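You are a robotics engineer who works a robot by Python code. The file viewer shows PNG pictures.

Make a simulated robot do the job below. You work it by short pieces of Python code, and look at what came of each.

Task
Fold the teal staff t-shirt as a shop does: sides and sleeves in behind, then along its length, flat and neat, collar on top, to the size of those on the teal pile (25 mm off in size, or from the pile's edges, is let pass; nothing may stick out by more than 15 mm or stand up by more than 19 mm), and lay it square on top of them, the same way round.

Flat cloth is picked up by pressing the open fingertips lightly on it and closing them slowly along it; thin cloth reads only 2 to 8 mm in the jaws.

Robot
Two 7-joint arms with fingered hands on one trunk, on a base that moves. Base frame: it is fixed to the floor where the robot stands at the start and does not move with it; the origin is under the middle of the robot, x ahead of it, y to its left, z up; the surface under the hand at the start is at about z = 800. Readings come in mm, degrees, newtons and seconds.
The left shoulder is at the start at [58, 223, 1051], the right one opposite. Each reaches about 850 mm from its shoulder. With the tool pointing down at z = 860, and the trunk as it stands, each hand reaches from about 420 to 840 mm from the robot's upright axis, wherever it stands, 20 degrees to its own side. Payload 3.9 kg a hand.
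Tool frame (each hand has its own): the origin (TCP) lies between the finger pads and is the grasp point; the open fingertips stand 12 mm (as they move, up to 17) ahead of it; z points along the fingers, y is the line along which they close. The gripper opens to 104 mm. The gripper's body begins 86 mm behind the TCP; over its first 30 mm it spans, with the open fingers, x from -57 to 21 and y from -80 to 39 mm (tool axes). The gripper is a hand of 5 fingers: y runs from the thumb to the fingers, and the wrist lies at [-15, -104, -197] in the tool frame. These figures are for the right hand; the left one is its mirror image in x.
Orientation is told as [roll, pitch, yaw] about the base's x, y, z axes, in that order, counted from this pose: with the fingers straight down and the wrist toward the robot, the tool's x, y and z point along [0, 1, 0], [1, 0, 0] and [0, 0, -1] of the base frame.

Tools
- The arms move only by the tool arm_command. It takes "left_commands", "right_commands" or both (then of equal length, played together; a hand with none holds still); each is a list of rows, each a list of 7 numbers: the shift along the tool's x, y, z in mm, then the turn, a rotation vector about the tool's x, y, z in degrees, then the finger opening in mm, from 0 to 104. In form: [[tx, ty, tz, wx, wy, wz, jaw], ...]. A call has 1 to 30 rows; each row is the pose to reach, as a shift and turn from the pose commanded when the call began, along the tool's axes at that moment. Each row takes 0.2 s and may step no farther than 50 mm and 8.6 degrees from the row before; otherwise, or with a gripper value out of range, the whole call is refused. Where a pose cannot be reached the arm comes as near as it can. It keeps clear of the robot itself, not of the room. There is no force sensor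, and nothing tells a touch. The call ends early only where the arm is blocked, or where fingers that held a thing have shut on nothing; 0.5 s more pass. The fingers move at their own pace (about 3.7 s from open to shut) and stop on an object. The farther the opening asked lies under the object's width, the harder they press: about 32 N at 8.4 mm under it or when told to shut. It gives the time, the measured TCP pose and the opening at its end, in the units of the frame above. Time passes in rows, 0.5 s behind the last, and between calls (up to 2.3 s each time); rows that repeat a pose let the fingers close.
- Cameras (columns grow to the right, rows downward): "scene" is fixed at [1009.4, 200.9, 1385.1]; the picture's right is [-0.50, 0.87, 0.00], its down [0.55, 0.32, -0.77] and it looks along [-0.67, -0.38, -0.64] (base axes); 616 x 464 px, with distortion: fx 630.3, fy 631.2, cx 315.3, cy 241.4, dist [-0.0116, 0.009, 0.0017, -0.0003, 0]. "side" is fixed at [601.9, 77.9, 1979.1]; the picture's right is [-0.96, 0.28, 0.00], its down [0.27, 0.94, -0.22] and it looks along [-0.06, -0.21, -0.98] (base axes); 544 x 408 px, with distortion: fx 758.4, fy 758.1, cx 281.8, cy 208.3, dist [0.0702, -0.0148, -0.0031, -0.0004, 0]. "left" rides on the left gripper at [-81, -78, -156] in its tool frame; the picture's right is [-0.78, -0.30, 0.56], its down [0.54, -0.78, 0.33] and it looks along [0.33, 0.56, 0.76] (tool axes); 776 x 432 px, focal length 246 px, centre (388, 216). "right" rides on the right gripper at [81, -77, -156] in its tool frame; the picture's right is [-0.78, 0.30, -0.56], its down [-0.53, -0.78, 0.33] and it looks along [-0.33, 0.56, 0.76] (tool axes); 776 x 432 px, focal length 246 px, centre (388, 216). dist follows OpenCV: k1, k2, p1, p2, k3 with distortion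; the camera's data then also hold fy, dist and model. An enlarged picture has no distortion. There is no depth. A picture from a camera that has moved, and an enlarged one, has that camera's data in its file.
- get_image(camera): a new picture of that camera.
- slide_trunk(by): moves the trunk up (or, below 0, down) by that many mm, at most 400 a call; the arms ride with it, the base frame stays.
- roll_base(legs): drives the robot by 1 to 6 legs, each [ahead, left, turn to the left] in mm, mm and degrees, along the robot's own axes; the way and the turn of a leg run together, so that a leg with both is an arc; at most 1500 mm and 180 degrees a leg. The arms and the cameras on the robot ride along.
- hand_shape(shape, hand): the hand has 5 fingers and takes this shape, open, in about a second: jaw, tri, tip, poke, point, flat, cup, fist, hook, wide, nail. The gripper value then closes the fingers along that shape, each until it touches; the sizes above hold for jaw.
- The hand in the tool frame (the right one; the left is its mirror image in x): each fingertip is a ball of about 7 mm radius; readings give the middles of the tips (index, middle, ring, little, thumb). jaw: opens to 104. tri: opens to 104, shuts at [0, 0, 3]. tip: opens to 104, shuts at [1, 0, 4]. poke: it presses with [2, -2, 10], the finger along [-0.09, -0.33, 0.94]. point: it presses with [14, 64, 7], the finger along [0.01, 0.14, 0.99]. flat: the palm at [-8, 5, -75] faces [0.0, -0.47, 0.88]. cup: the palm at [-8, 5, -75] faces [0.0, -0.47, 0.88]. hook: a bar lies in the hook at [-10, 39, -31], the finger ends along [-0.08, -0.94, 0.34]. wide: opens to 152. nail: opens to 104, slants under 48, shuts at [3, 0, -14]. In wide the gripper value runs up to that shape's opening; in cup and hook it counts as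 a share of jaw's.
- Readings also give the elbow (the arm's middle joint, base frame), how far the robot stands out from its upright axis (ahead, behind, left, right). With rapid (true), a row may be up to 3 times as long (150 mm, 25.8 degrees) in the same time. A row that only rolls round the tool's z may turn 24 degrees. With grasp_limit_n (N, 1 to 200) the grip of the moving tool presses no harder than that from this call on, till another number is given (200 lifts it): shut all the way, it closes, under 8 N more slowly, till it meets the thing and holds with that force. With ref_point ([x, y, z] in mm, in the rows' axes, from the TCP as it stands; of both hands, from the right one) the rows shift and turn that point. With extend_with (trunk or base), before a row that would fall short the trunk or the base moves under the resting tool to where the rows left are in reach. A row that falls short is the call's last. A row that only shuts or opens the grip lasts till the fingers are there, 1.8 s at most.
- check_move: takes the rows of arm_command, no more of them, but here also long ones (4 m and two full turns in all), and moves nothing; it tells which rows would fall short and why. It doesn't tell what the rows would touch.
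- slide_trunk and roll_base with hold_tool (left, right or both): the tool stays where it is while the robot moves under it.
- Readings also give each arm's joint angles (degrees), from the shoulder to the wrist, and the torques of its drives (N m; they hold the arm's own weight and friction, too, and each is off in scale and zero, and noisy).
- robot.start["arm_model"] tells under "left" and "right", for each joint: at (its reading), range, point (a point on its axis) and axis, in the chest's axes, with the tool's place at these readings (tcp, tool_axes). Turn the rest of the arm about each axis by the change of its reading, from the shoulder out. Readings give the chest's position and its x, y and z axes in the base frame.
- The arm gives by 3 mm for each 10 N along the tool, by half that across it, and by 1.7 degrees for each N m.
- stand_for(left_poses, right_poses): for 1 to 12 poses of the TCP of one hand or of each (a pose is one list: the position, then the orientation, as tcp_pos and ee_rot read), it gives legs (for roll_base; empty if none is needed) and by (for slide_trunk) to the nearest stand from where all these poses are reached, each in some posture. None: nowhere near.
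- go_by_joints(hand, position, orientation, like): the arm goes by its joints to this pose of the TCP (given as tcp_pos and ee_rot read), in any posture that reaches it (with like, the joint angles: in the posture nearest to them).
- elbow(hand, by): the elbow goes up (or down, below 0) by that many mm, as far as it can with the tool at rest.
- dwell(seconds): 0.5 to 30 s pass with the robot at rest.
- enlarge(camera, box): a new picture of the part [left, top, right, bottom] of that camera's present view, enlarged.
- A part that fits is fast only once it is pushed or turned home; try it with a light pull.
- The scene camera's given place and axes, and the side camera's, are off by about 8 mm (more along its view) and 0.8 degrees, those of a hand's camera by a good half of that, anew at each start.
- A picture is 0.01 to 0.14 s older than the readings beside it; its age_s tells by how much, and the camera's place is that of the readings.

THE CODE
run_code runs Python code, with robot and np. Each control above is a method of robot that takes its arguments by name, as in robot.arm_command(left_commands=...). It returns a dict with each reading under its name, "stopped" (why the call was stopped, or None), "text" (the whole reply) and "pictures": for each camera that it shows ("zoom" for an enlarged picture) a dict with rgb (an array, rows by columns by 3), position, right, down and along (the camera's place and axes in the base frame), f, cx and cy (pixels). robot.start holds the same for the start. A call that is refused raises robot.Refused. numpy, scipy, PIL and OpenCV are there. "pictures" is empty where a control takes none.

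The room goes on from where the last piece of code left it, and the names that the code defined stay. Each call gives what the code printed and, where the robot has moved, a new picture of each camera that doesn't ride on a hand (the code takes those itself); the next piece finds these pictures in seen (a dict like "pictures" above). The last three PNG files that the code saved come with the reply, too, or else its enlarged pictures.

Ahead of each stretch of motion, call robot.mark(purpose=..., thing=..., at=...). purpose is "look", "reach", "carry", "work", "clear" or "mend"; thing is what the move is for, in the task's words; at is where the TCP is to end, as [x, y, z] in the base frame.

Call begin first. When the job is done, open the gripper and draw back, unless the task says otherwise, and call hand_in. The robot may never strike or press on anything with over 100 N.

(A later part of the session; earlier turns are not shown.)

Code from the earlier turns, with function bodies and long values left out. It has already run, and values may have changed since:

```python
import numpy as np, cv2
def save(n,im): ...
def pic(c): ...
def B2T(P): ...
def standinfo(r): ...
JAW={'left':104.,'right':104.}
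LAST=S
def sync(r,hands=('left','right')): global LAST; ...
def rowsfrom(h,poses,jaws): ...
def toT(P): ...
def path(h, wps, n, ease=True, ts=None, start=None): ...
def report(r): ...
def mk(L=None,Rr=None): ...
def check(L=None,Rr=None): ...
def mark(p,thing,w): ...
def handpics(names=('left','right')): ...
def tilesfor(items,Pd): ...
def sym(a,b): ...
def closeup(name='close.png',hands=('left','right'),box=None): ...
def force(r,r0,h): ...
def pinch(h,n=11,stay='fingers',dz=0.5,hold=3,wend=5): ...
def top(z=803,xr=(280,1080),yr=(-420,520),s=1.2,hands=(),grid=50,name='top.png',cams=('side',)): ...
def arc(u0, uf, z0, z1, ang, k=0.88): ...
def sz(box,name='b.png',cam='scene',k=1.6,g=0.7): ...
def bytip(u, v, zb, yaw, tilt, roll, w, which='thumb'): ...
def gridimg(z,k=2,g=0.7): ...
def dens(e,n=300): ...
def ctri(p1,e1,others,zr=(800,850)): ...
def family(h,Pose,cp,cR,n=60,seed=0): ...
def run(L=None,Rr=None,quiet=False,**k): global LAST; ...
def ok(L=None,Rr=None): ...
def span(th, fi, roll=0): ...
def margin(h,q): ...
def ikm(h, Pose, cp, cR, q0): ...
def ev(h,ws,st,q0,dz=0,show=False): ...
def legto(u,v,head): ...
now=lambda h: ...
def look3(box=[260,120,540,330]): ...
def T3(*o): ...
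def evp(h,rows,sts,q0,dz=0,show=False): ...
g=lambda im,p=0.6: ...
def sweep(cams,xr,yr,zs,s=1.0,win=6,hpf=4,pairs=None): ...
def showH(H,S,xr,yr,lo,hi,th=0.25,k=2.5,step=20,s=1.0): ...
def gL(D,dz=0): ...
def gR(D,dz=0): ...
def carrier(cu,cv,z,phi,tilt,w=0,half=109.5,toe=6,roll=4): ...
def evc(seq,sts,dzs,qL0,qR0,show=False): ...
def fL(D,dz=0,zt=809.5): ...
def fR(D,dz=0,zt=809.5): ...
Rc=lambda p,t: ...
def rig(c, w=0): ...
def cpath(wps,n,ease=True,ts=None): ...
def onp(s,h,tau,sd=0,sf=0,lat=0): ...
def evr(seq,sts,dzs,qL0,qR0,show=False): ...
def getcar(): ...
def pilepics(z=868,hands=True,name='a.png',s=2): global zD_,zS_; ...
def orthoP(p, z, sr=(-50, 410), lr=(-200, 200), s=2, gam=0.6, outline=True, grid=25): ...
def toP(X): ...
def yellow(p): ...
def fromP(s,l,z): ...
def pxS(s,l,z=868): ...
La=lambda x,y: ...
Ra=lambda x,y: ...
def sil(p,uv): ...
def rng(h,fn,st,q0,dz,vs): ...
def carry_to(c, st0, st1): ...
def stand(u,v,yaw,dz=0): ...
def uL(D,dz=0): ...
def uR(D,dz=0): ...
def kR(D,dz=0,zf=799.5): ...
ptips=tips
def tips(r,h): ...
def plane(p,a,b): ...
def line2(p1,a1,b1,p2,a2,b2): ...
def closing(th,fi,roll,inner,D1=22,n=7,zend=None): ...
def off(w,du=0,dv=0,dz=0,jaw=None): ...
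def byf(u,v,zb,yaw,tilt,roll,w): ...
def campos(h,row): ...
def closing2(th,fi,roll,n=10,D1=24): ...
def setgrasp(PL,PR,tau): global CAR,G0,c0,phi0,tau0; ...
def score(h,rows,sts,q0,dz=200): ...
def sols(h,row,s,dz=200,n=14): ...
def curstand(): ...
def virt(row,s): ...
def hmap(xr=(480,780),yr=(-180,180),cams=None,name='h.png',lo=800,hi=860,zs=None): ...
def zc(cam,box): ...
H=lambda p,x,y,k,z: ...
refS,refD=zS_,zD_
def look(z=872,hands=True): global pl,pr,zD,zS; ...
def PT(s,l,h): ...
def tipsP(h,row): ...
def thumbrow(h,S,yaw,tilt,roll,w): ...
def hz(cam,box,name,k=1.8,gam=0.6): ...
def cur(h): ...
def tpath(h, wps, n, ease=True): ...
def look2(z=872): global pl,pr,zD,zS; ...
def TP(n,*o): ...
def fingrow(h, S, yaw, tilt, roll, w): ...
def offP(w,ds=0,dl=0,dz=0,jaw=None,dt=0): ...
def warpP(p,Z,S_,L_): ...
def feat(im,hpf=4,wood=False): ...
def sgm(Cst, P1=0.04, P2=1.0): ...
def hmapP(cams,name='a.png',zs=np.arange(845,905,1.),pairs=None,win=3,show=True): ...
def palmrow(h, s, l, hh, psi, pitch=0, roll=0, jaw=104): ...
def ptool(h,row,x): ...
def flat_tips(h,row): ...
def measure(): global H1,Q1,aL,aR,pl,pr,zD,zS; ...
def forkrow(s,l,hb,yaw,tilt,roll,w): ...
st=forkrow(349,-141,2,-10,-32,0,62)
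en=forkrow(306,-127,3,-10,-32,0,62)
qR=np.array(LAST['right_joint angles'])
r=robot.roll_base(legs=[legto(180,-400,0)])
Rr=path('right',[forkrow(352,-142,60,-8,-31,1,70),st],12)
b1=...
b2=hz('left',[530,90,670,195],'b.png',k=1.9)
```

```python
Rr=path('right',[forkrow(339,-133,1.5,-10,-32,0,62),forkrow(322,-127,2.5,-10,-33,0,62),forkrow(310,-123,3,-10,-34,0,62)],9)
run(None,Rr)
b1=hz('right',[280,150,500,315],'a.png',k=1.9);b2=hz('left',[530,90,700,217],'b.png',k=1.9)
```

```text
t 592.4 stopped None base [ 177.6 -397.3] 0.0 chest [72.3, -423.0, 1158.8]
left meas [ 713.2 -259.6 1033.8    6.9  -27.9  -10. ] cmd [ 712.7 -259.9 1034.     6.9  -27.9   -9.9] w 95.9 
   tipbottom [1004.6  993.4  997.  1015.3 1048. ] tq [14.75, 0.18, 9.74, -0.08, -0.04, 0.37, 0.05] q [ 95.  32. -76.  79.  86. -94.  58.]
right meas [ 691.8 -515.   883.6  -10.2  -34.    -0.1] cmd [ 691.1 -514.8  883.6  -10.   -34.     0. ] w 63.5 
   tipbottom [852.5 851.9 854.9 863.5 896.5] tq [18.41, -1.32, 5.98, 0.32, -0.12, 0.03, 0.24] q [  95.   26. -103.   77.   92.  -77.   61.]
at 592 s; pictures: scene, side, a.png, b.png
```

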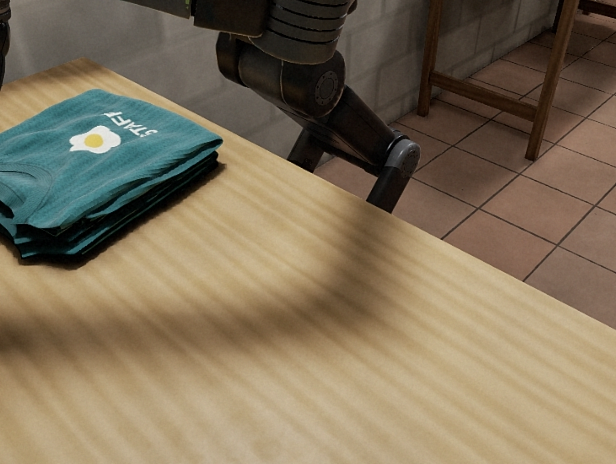

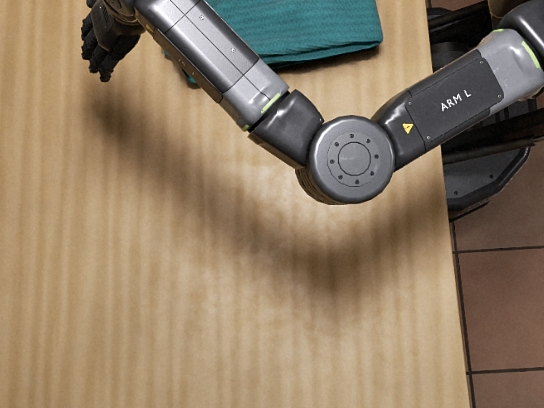

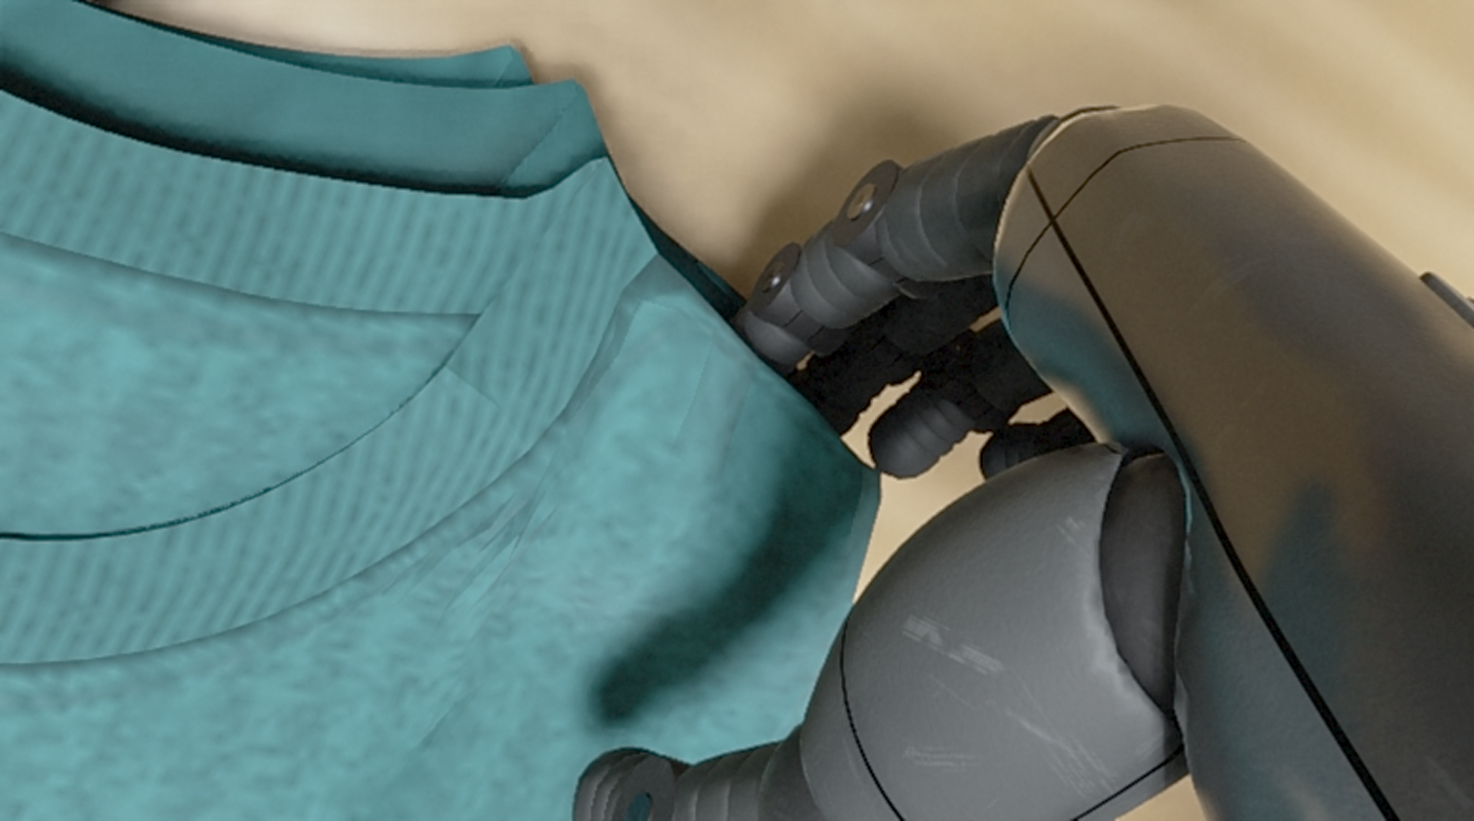

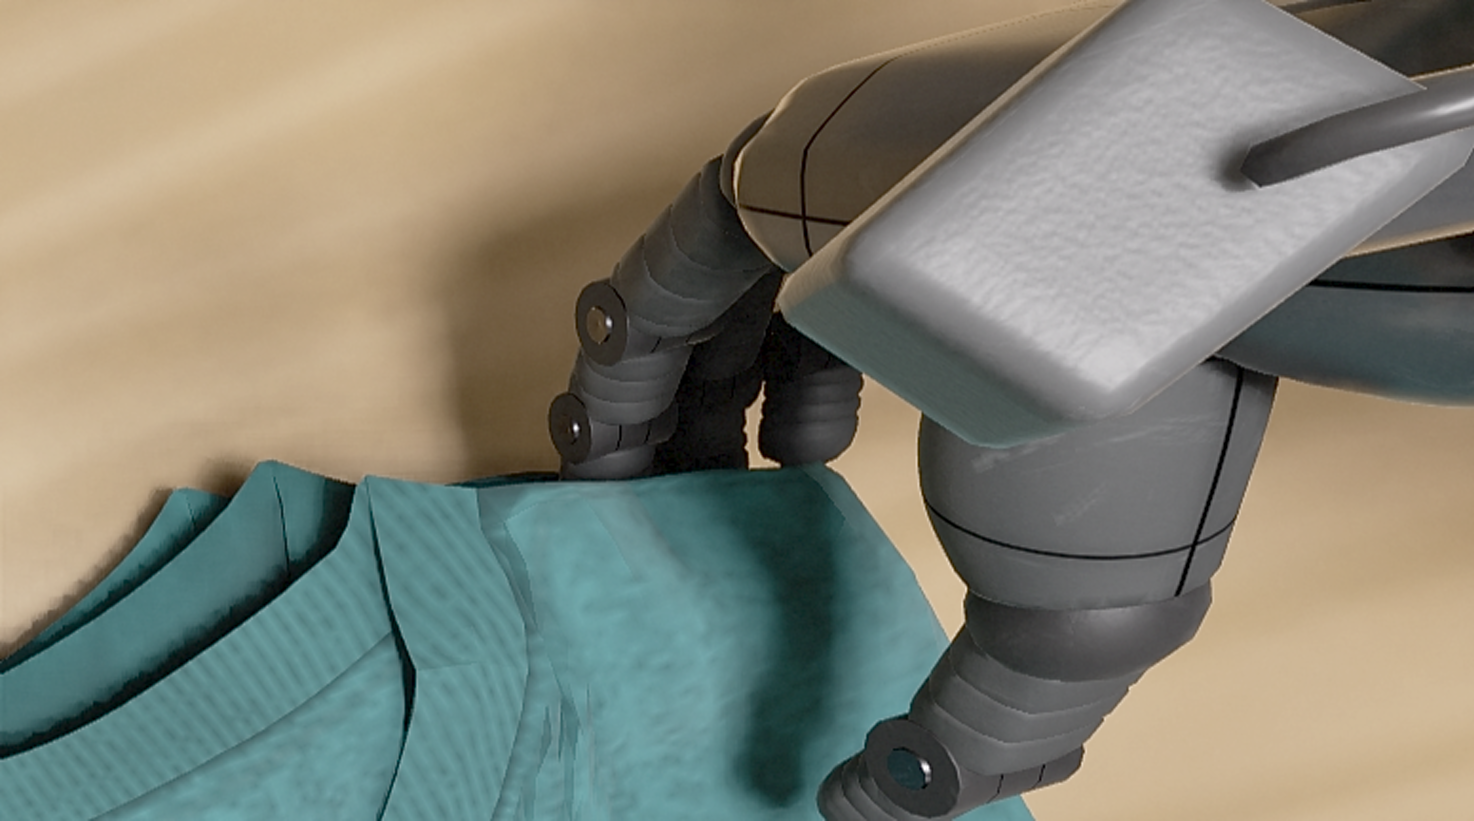

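```python
Rr=path('right',[forkrow(325,-128,5,-10,-33,0,62),forkrow(345,-135,12,-8,-30,0,62),forkrow(350,-132,55,-2,-22,3,62)],10)
run(None,Rr)
b1=hz('right',[200,130,500,355],'a.png',k=1.9);b2=hz('left',[480,90,740,285],'b.png',k=1.9)
pr=pic('right');pl=pic('left')
H2,Q2=hmapP([b2,b1],'c.png')
```

```text
t 594.9 stopped None base [ 177.6 -397.3] 0.0 chest [72.4, -423.2, 1157.4]
left meas [ 713.1 -259.7 1034.1    6.9  -27.9  -10. ] cmd [ 712.7 -259.9 1034.     6.9  -27.9   -9.9] w 95.9 
   tipbottom [1004.9  993.7  997.3 1015.6 1048.3] tq [14.35, -0.65, 9.46, -0.32, -0.06, 0.46, 0.01] q [ 95.  32. -76.  79.  86. -94.  58.]
right meas [ 727.6 -523.1  929.7   -1.8  -21.9    3. ] cmd [ 726.8 -522.9  929.5   -2.   -22.     3. ] w 63.5 
   tipbottom [905.4 904.1 907.  916.4 935.1] tq [18.01, -1.5, 6.51, -0.28, -0.14, 0.14, 0.17] q [ 100.   30. -102.   82.   86.  -72.   56.]
h percentiles 5,25,50,75,95,99,max [ 7. 14. 17. 21. 27. 28. 28.]
at 595 s; pictures: scene, side, a.png, b.png, c.png
```

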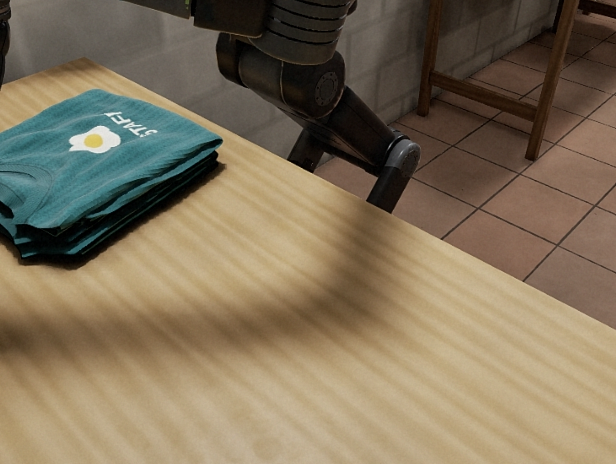

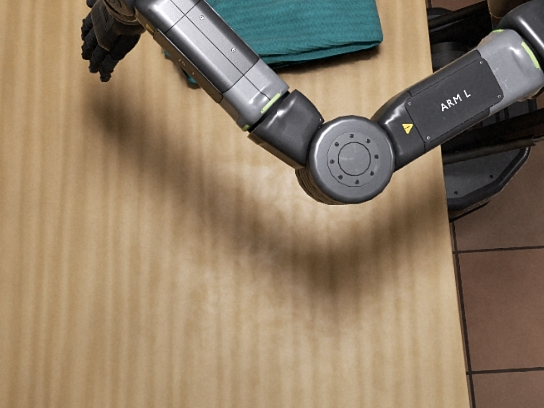

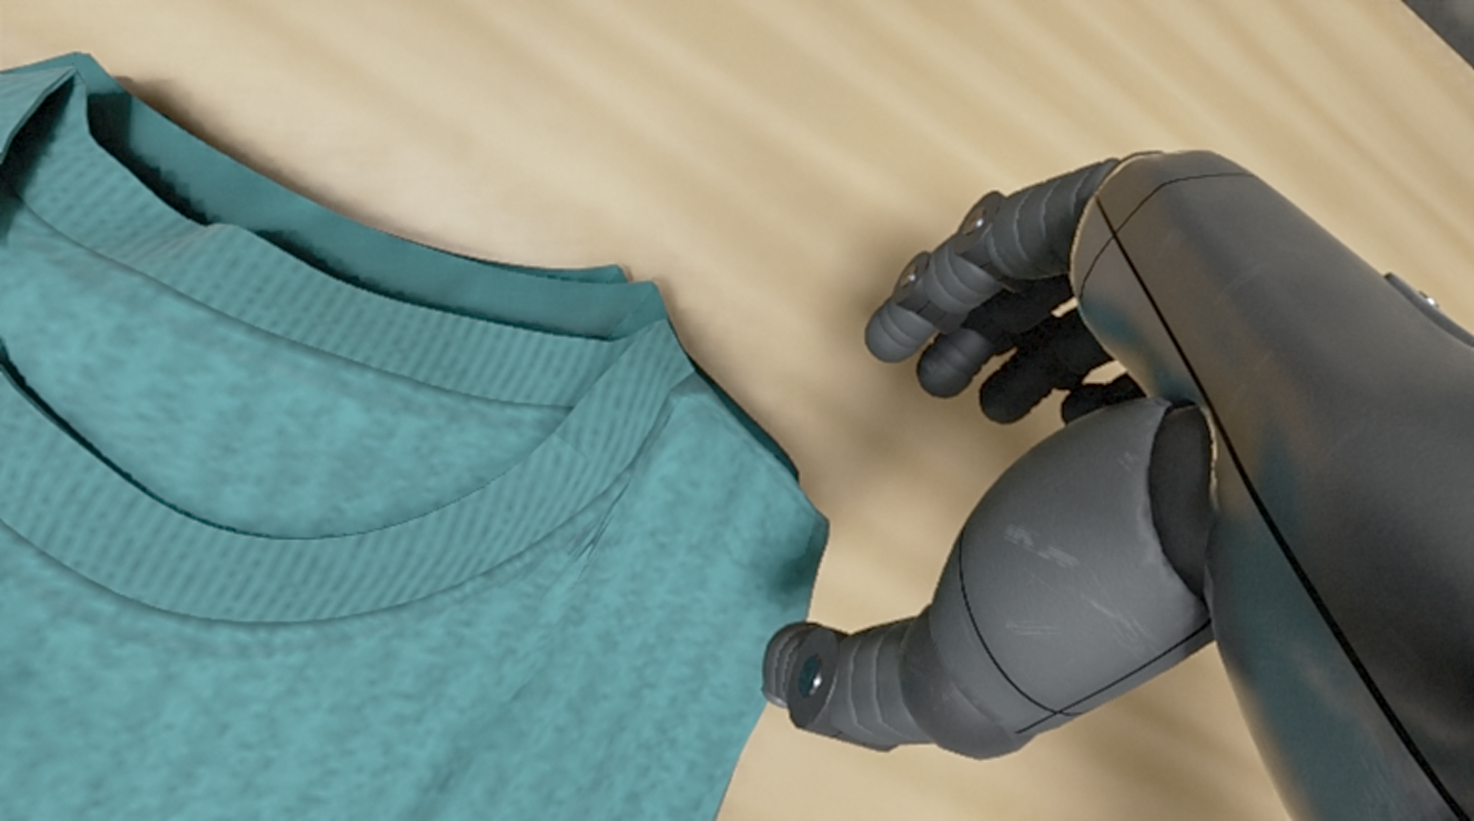

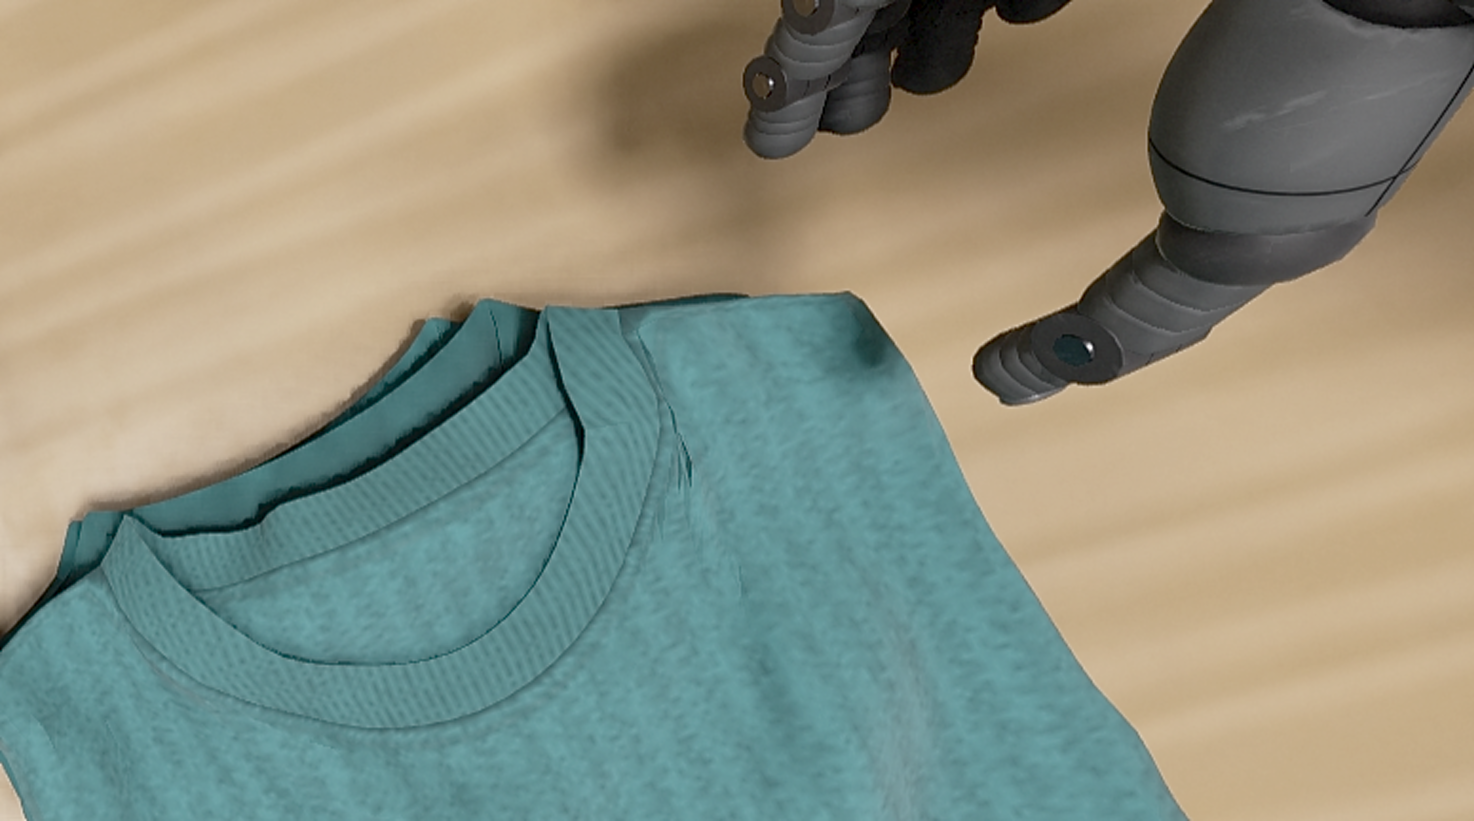

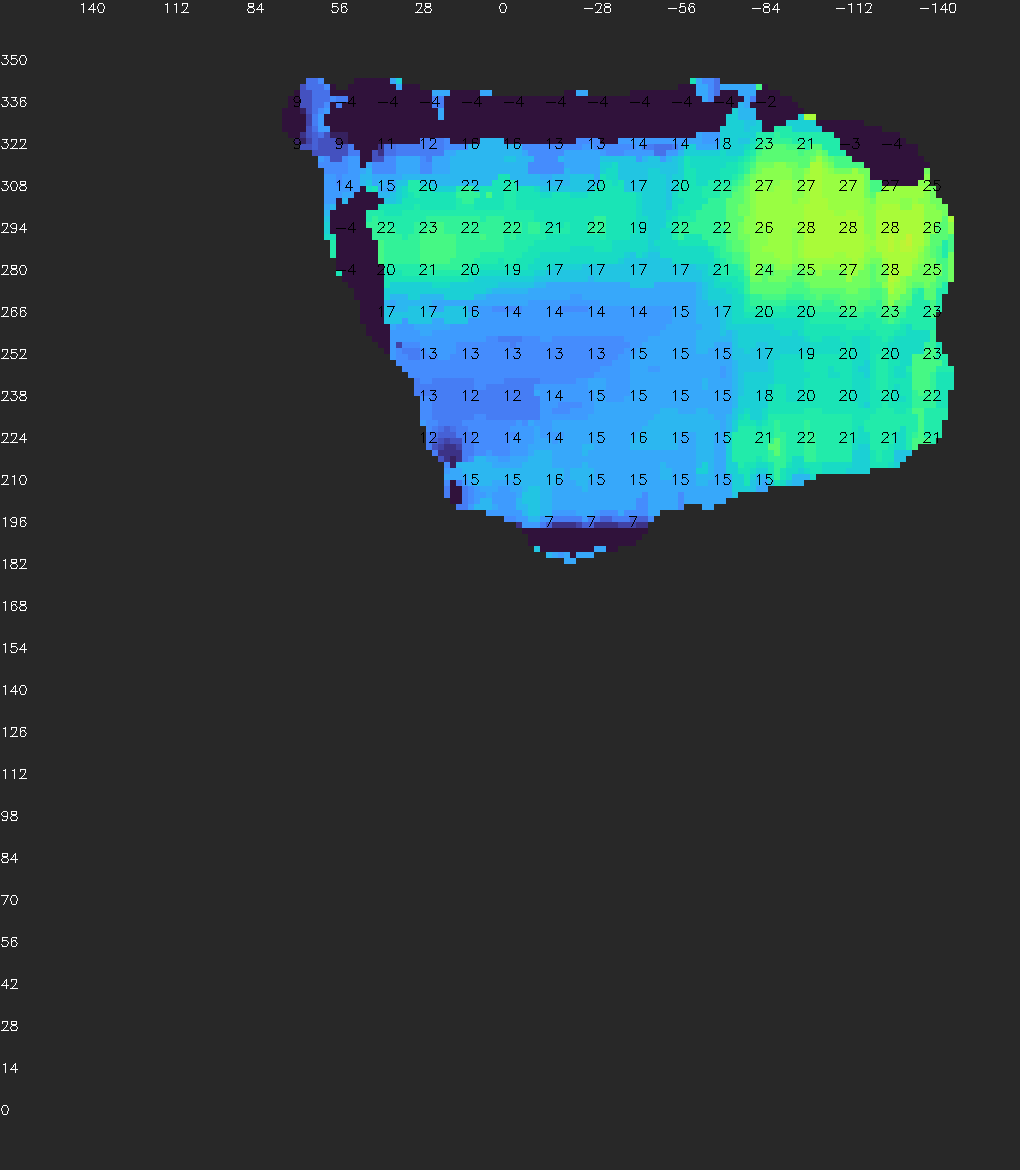

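```python
hovL=palmrow('left',50,92,62,-15,0);hovR=palmrow('right',28,-139,62,13,0)
mark('work','teal staff t-shirt: pat it flat',hovR)
r=robot.hand_shape(shape='flat',hand='right');JAW['right']=104
r=robot.roll_base(legs=[legto(25,-392,0)]);sync(r)
L=path('left',[hovL],14);Rr=path('right',[hovR],14)
print([flat_tips('left',r_)[:,2].min().round() for r_ in L]);print([flat_tips('right',r_)[:,2].min().round() for r_ in Rr])
print([np.linalg.norm(ptool('left',a,[81,-77,-156])-ptool('right',b,[81,-77,-156])).round() for a,b in zip(L,Rr)])
pL=palmrow('left',50,92,14,-15,0);pR=palmrow('right',28,-139,13,13,0)
print(flat_tips('left',pL).round(),flat_tips('right',pR).round())
L=np.vstack([L,path('left',[pL],8,start=L[-1])]);Rr=np.vstack([Rr,path('right',[pR],8,start=Rr[-1])])
print(evp('right',Rr[::3],[curstand()]*8,np.array(LAST['right_joint angles']),100,show=True))
ok(L,Rr)
```

```text
[np.float64(138.0), np.float64(133.0), np.float64(127.0), np.float64(121.0), np.float64(114.0), np.float64(107.0), np.float64(99.0), np.float64(92.0), np.float64(84.0), np.float64(76.0), np.float64(69.0), np.float64(63.0), np.float64(57.0), np.float64(52.0)]
[np.float64(50.0), np.float64(50.0), np.float64(51.0), np.float64(51.0), np.float64(52.0), np.float64(53.0), np.float64(53.0), np.float64(54.0), np.float64(54.0), np.float64(54.0), np.float64(54.0), np.float64(53.0), np.float64(53.0), np.float64(52.0)]
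[np.float64(172.0), np.float64(164.0), np.float64(155.0), np.float64(146.0), np.float64(136.0), np.float64(128.0), np.float64(121.0), np.float64(115.0), np.float64(111.0), np.float64(109.0), np.float64(109.0), np.float64(110.0), np.float64(112.0), np.float64(113.0)]
[[146.  46.   4.]
 [163.  65.   4.]
 [158.  89.   5.]
 [140. 117.   5.]
 [ 94.  30.   6.]] [[ 126.  -96.    3.]
 [ 142. -116.    3.]
 [ 136. -140.    4.]
 [ 117. -167.    4.]
 [  75.  -79.    5.]]
    [ 568. -519.  925.   -1.  -20.    3.] [ 102.   33. -102.   87.   83.  -71.   59.] elbow [ 342. -773. 1184.] wrist [ 552. -542. 1093.]
    [ 547. -527.  908.    3.  -10.    2.] [ 100.   39. -103.  102.   68.  -65.   67.] elbow [ 321. -806. 1175.] wrist [ 504. -550. 1071.]
    [ 520. -536.  886.    9.    3.    2.] [  94.   48. -105.  117.   43.  -60.   76.] elbow [ 291. -843. 1148.] wrist [ 445. -567. 1035.]
    [ 493. -546.  863.   15.   16.    1.] [  84.   56. -105.  127.   15.  -56.   85.] elbow [ 250. -875. 1112.] wrist [ 391. -590.  991.]
    [ 472. -553.  846.   19.   26.    0.] [  73.   62. -106.  129.  -11.  -51.   93.] elbow [ 214. -893. 1087.] wrist [ 354. -610.  953.]
    [ 468. -555.  832.   20.   28.    0.] [  69.   62. -106.  128.  -19.  -50.   97.] elbow [ 207. -895. 1077.] wrist [ 346. -615.  934.]
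    [ 468. -555.  810.   20.   28.    0.] [  66.   61. -106.  125.  -24.  -49.  100.] elbow [ 209. -890. 1066.] wrist [ 346. -615.  912.]
    [ 468. -555.  793.   20.   28.    0.] [  64.   60. -106.  123.  -27.  -49.  102.] elbow [ 211. -886. 1057.] wrist [ 346. -615.  895.]
0/J6:44 0/J4:42 0/J4:27 0/J4:17 0/J4:15 0/J4:16 0/J4:19 0/J4:21
every row is in reach
at 598 s; pictures: scene, side
```

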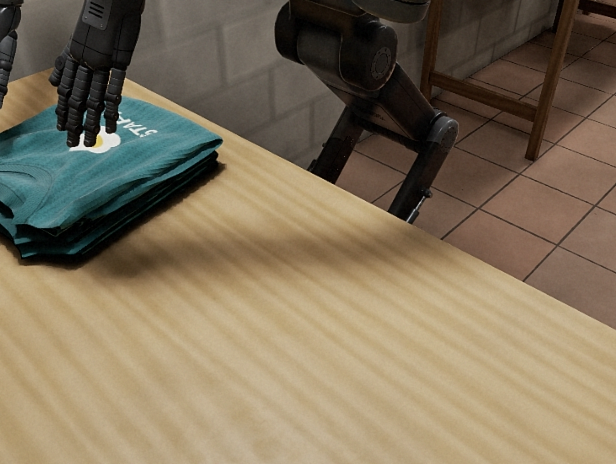

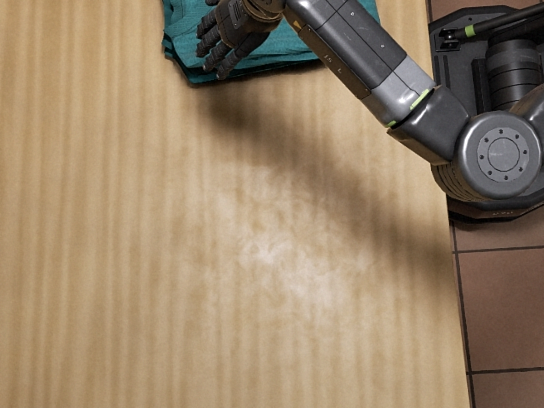

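```python
hovR=palmrow('right',30,-130,62,5,0);pR=palmrow('right',30,-130,14.5,5,0);pL=palmrow('left',50,92,15,-15,0)
L=path('left',[hovL,pL],21,ts=[0,0.7,1]);Rr=path('right',[hovR,pR],21,ts=[0,0.7,1])
L=np.vstack([L,[pL]*2]);Rr=np.vstack([Rr,[pR]*2])
print([flat_tips('right',r_)[:,2].min().round() for r_ in Rr]);print(min(np.linalg.norm(ptool('left',a,[81,-77,-156])-ptool('right',b,[81,-77,-156])) for a,b in zip(L,Rr)),np.abs(np.diff(L[:,4])).max())
print(evp('right',Rr[::3],[curstand()]*8,np.array(LAST['right_joint angles']),100,show=True))
if ok(L,Rr):
    r=run(L,Rr);print(B2T(r['right_elbow']))
    zS=zc('scene',[0,20,340,275]);save('a.png',cv2.resize(g(zS['rgb'],0.6),None,fx=2,fy=2,interpolation=cv2.INTER_CUBIC))
```

```text
[np.float64(53.0), np.float64(57.0), np.float64(61.0), np.float64(65.0), np.float64(69.0), np.float64(72.0), np.float64(75.0), np.float64(76.0), np.float64(76.0), np.float64(74.0), np.float64(70.0), np.float64(66.0), np.float64(59.0), np.float64(52.0), np.float64(44.0), np.float64(36.0), np.float64(28.0), np.float64(21.0), np.float64(15.0), np.float64(9.0), np.float64(5.0), np.float64(5.0), np.float64(5.0)]
85.98261452177411 5.608812099528875
    [ 566. -520.  926.   -1.  -19.    3.] [ 102.   33. -102.   89.   82.  -70.   60.] elbow [ 340. -777. 1185.] wrist [ 547. -542. 1094.]
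    [ 539. -528.  914.    3.   -6.    2.] [ 100.   42. -103.  108.   61.  -66.   73.] elbow [ 314. -816. 1174.] wrist [ 484. -551. 1073.]
    [ 509. -537.  896.    7.    9.    1.] [  93.   50. -104.  124.   33.  -65.   85.] elbow [ 282. -851. 1142.] wrist [ 417. -566. 1036.]
    [ 484. -545.  874.   10.   22.    0.] [  83.   56. -107.  131.    4.  -65.   93.] elbow [ 252. -873. 1107.] wrist [ 366. -583.  990.]
    [ 472. -549.  850.   12.   28.    0.] [  75.   57. -110.  131.  -14.  -64.   99.] elbow [ 236. -879. 1083.] wrist [ 343. -591.  953.]
    [ 471. -549.  826.   12.   28.    0.] [  72.   56. -111.  128.  -18.  -64.  102.] elbow [ 237. -875. 1071.] wrist [ 342. -592.  928.]
    [ 471. -549.  805.   12.   28.    0.] [  69.   55. -111.  125.  -22.  -63.  104.] elbow [ 238. -870. 1060.] wrist [ 342. -592.  907.]
    [ 471. -549.  795.   12.   28.    0.] [  68.   54. -112.  124.  -23.  -63.  105.] elbow [ 239. -868. 1055.] wrist [ 342. -592.  897.]
0/J6:45 0/J4:36 0/J4:20 0/J4:13 0/J4:13 0/J4:16 0/J4:19 0/J4:20
every row is in reach
t 602.9 stopped None base [  22.4 -390.7] 0.1 chest [-80.0, -384.1, 1157.5]
left meas [ 464.  -353.4  795.9   -7.9   28.2    0.1] cmd [ 464.8 -352.8  795.4   -8.    28.     0. ] w 95.9 
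   tipbottom [855.2 856.9 856.4 857.6 856.4] tq [9.67, 1.87, 6.54, 2.18, -0.33, -0.28, 0.05] q [  65.   29. -108.  117.  -14.  -83.  103.]
right meas [ 470.4 -549.3  795.2   11.9   28.3    0.1] cmd [ 471.1 -549.1  794.9   12.    28.     0. ] w 0.0 
   tipbottom [856.3 854.7 855.3 855.6 856.8] tq [11.54, 2.25, 4.41, 3.24, -0.69, -0.29, 0.21] q [  70.   52. -115.  122.  -23.  -63.  108.]
[ 240.2173276  -863.23208671 1064.        ]
at 603 s; pictures: scene, side, a.png
```

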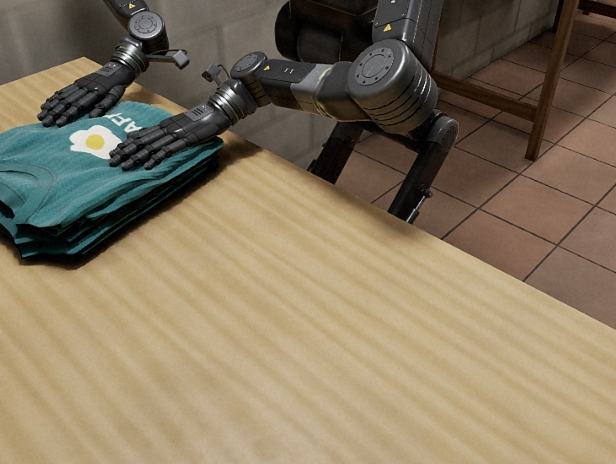

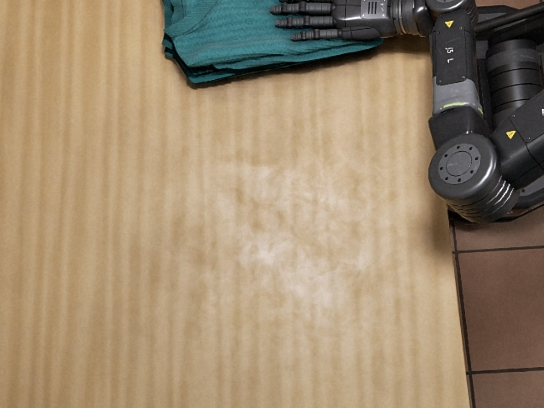

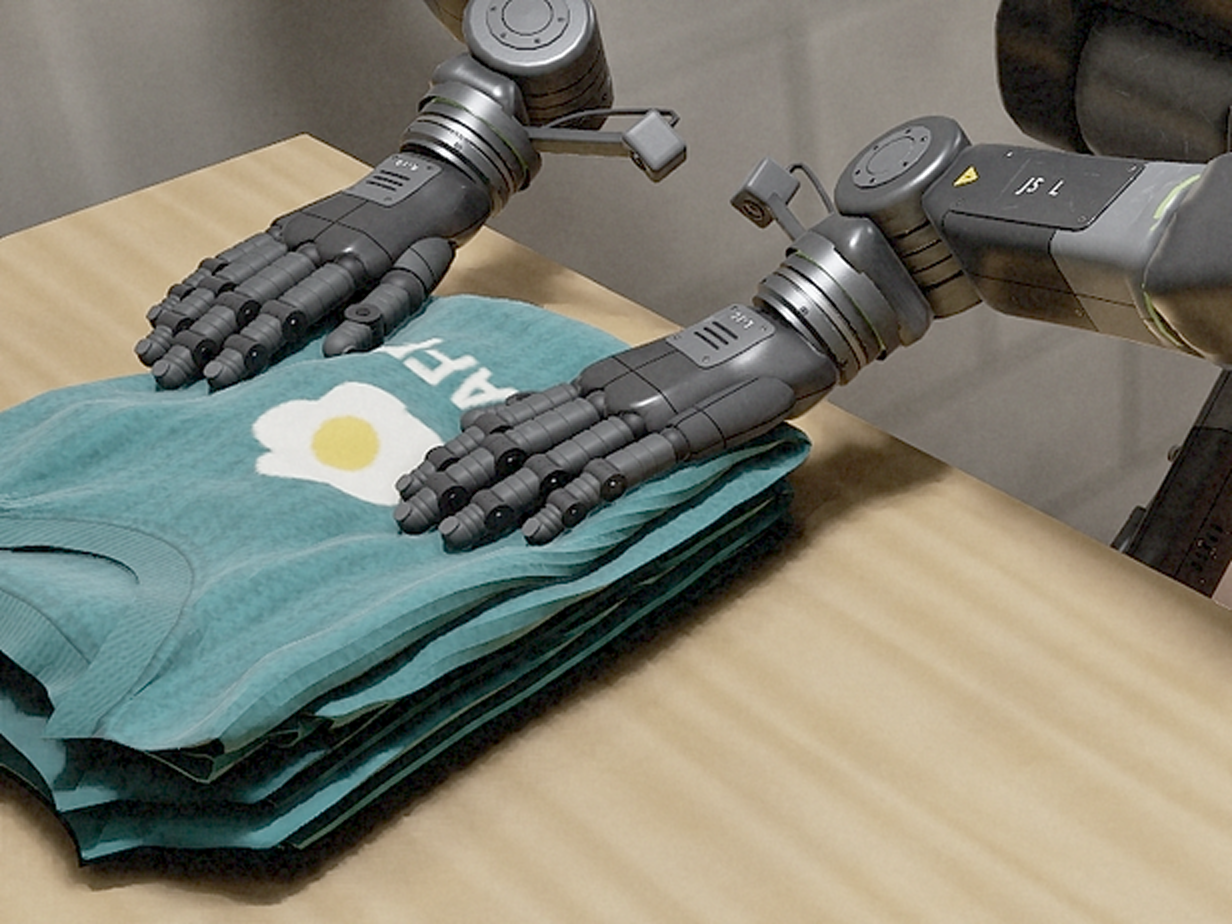

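```python
vR=[*PT(160,-175,200),7,-28,10,104];vL=[*PT(160,175,200),7,-28,-10,104]
L=path('left',[palmrow('left',50,94,65,-14,-1),vL],17,ts=[0,0.27,1]);Rr=path('right',[palmrow('right',30,-130,65,5,-1),vR],17,ts=[0,0.27,1])
print([flat_tips('right',r_)[:,2].min().round() for r_ in Rr],np.abs(np.diff(L[:,4])).max())
if ok(L,Rr):
    mark('clear','teal staff t-shirt',vR);r=run(L,Rr);print(B2T(r['right_elbow']));measure()
```

```text
[np.float64(10.0), np.float64(18.0), np.float64(26.0), np.float64(37.0), np.float64(50.0), np.float64(63.0), np.float64(77.0), np.float64(90.0), np.float64(102.0), np.float64(112.0), np.float64(122.0), np.float64(130.0), np.float64(137.0), np.float64(143.0), np.float64(148.0), np.float64(153.0), np.float64(157.0)] 6.480203576636605
every row is in reach
t 609.4 stopped None base [  22.4 -390.7] 0.1 chest [-77.6, -383.7, 1156.7]
left meas [ 534.3 -244.8 1049.4    6.7  -28.   -10.1] cmd [ 534.5 -244.8 1049.     7.   -28.   -10. ] w 95.9 
   tipbottom [1020.  1007.8 1012.4 1030.7 1062.8] tq [14.43, -0.15, 9.49, -0.2, -0.09, 0.38, 0.09] q [ 96.  36. -73.  85.  87. -96.  61.]
right meas [ 576.9 -591.8 1049.1    7.2  -28.2   10.1] cmd [ 577.1 -592.2 1049.     7.   -28.    10. ] w 0.0 
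   tipbottom [1019.6 1007.8 1011.4 1029.1 1062.7] tq [19.02, -1.91, 5.71, -0.85, -0.07, 0.37, 0.22] q [ 112.   35. -104.   68.  109.  -82.   30.]
[ 312.73756093 -785.22685766 1243.        ]
h percentiles 5,25,50,75,95,99,max [14. 16. 20. 23. 27. 29. 33.]
at 609 s; pictures: scene, side, a.png, b.png, c.png
```

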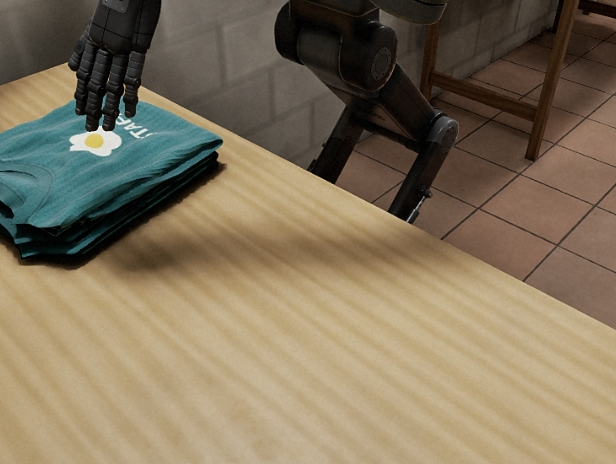

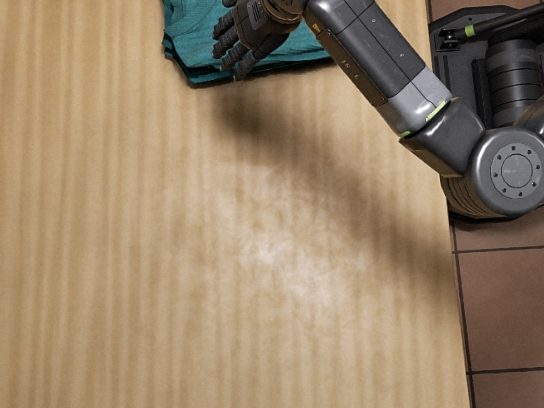

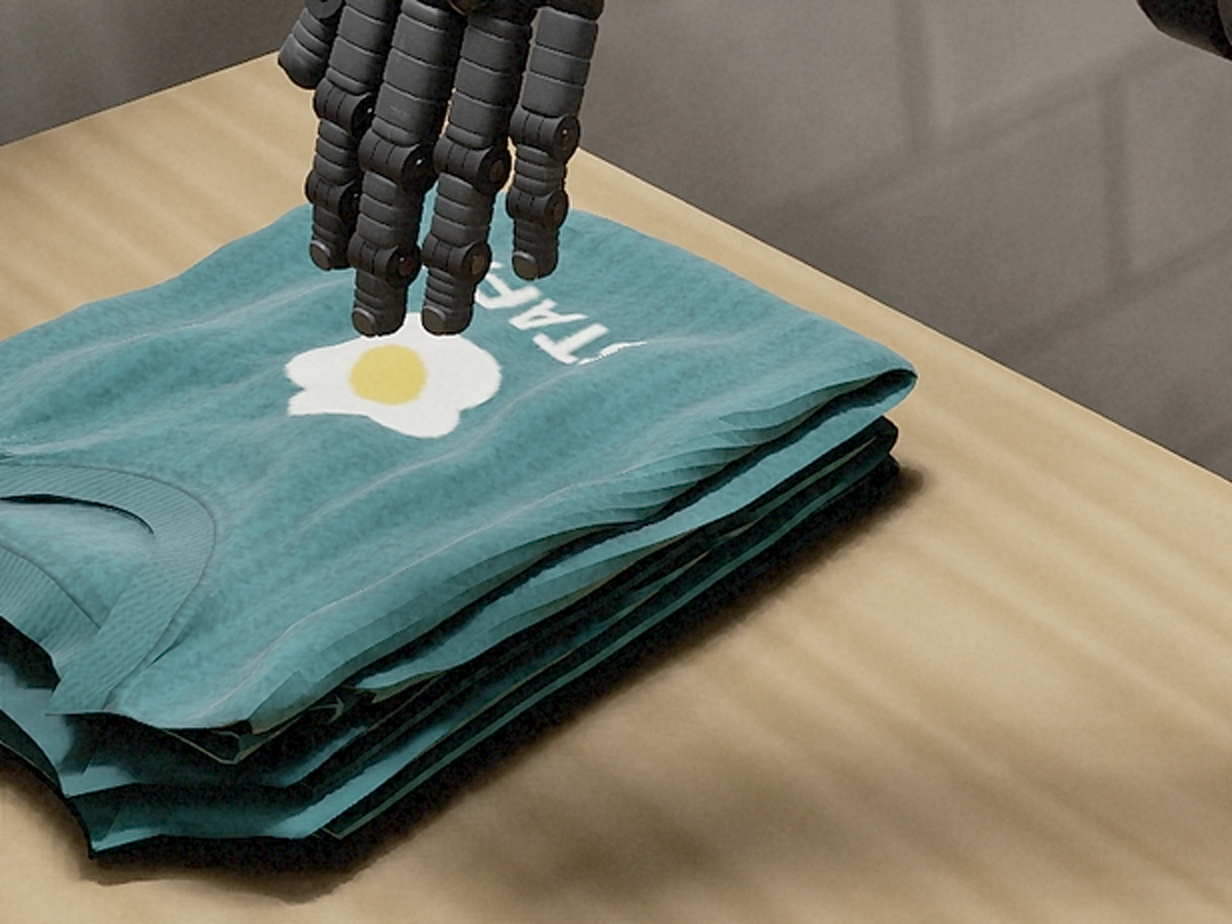

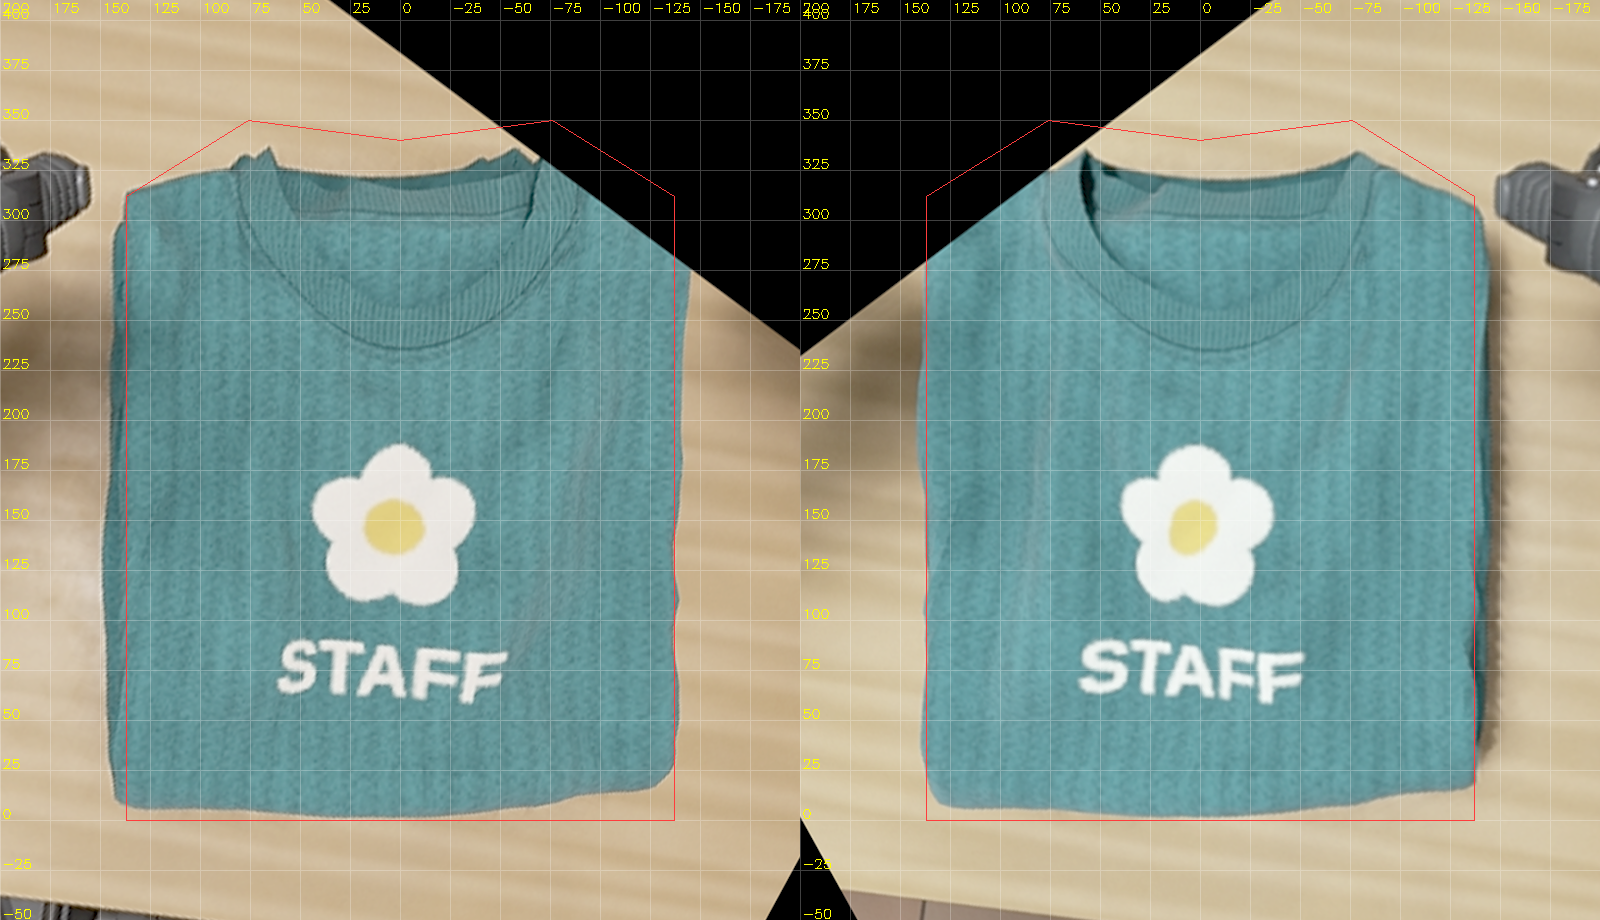

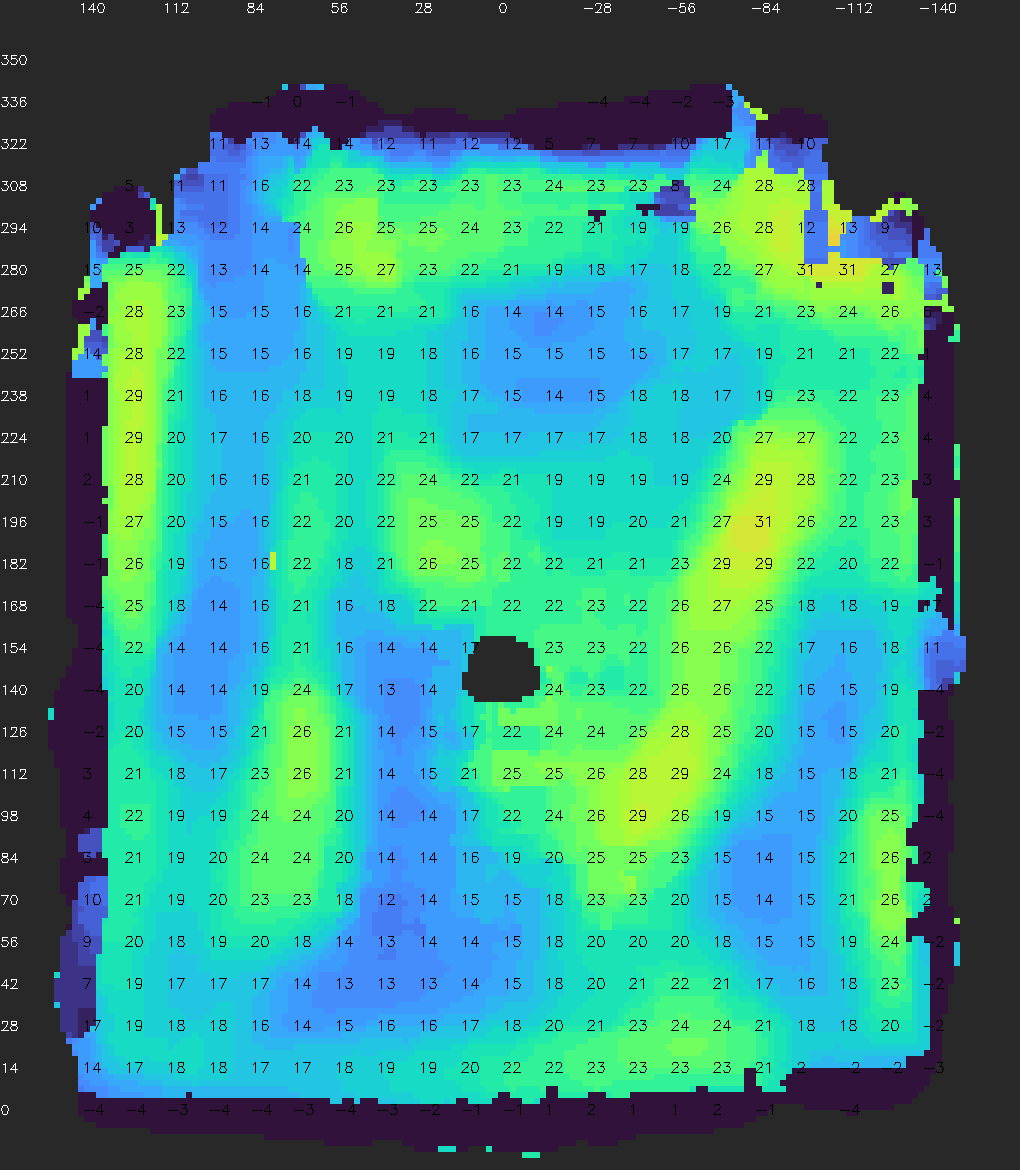

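```python
e1=zc('left',[400,150,620,400]);e2=zc('scene',[40,110,240,260]);e3=zc('side',[170,0,400,100])
print(toP(B2T(e1['position'])),toP(B2T(e2['position'])),toP(B2T(e3['position'])))
save('a.png',np.hstack([orthoP(p,855,sr=(-10,340),lr=(100,180),s=3.2,grid=10,gam=0.5) for p in(e1,e2,e3,refS,refD)]))
e4=zc('right',[200,150,400,400])
save('b.png',np.hstack([orthoP(p,852,sr=(-10,340),lr=(-180,-100),s=3.2,grid=10,gam=0.5) for p in(e4,pl,zS,refS)]))
```

```text
[166.6 118.5 390.7] [646.6 784.1 543.7] [ 249.4  623.1 1134.5]
at 609 s; pictures: a.png, b.png
```

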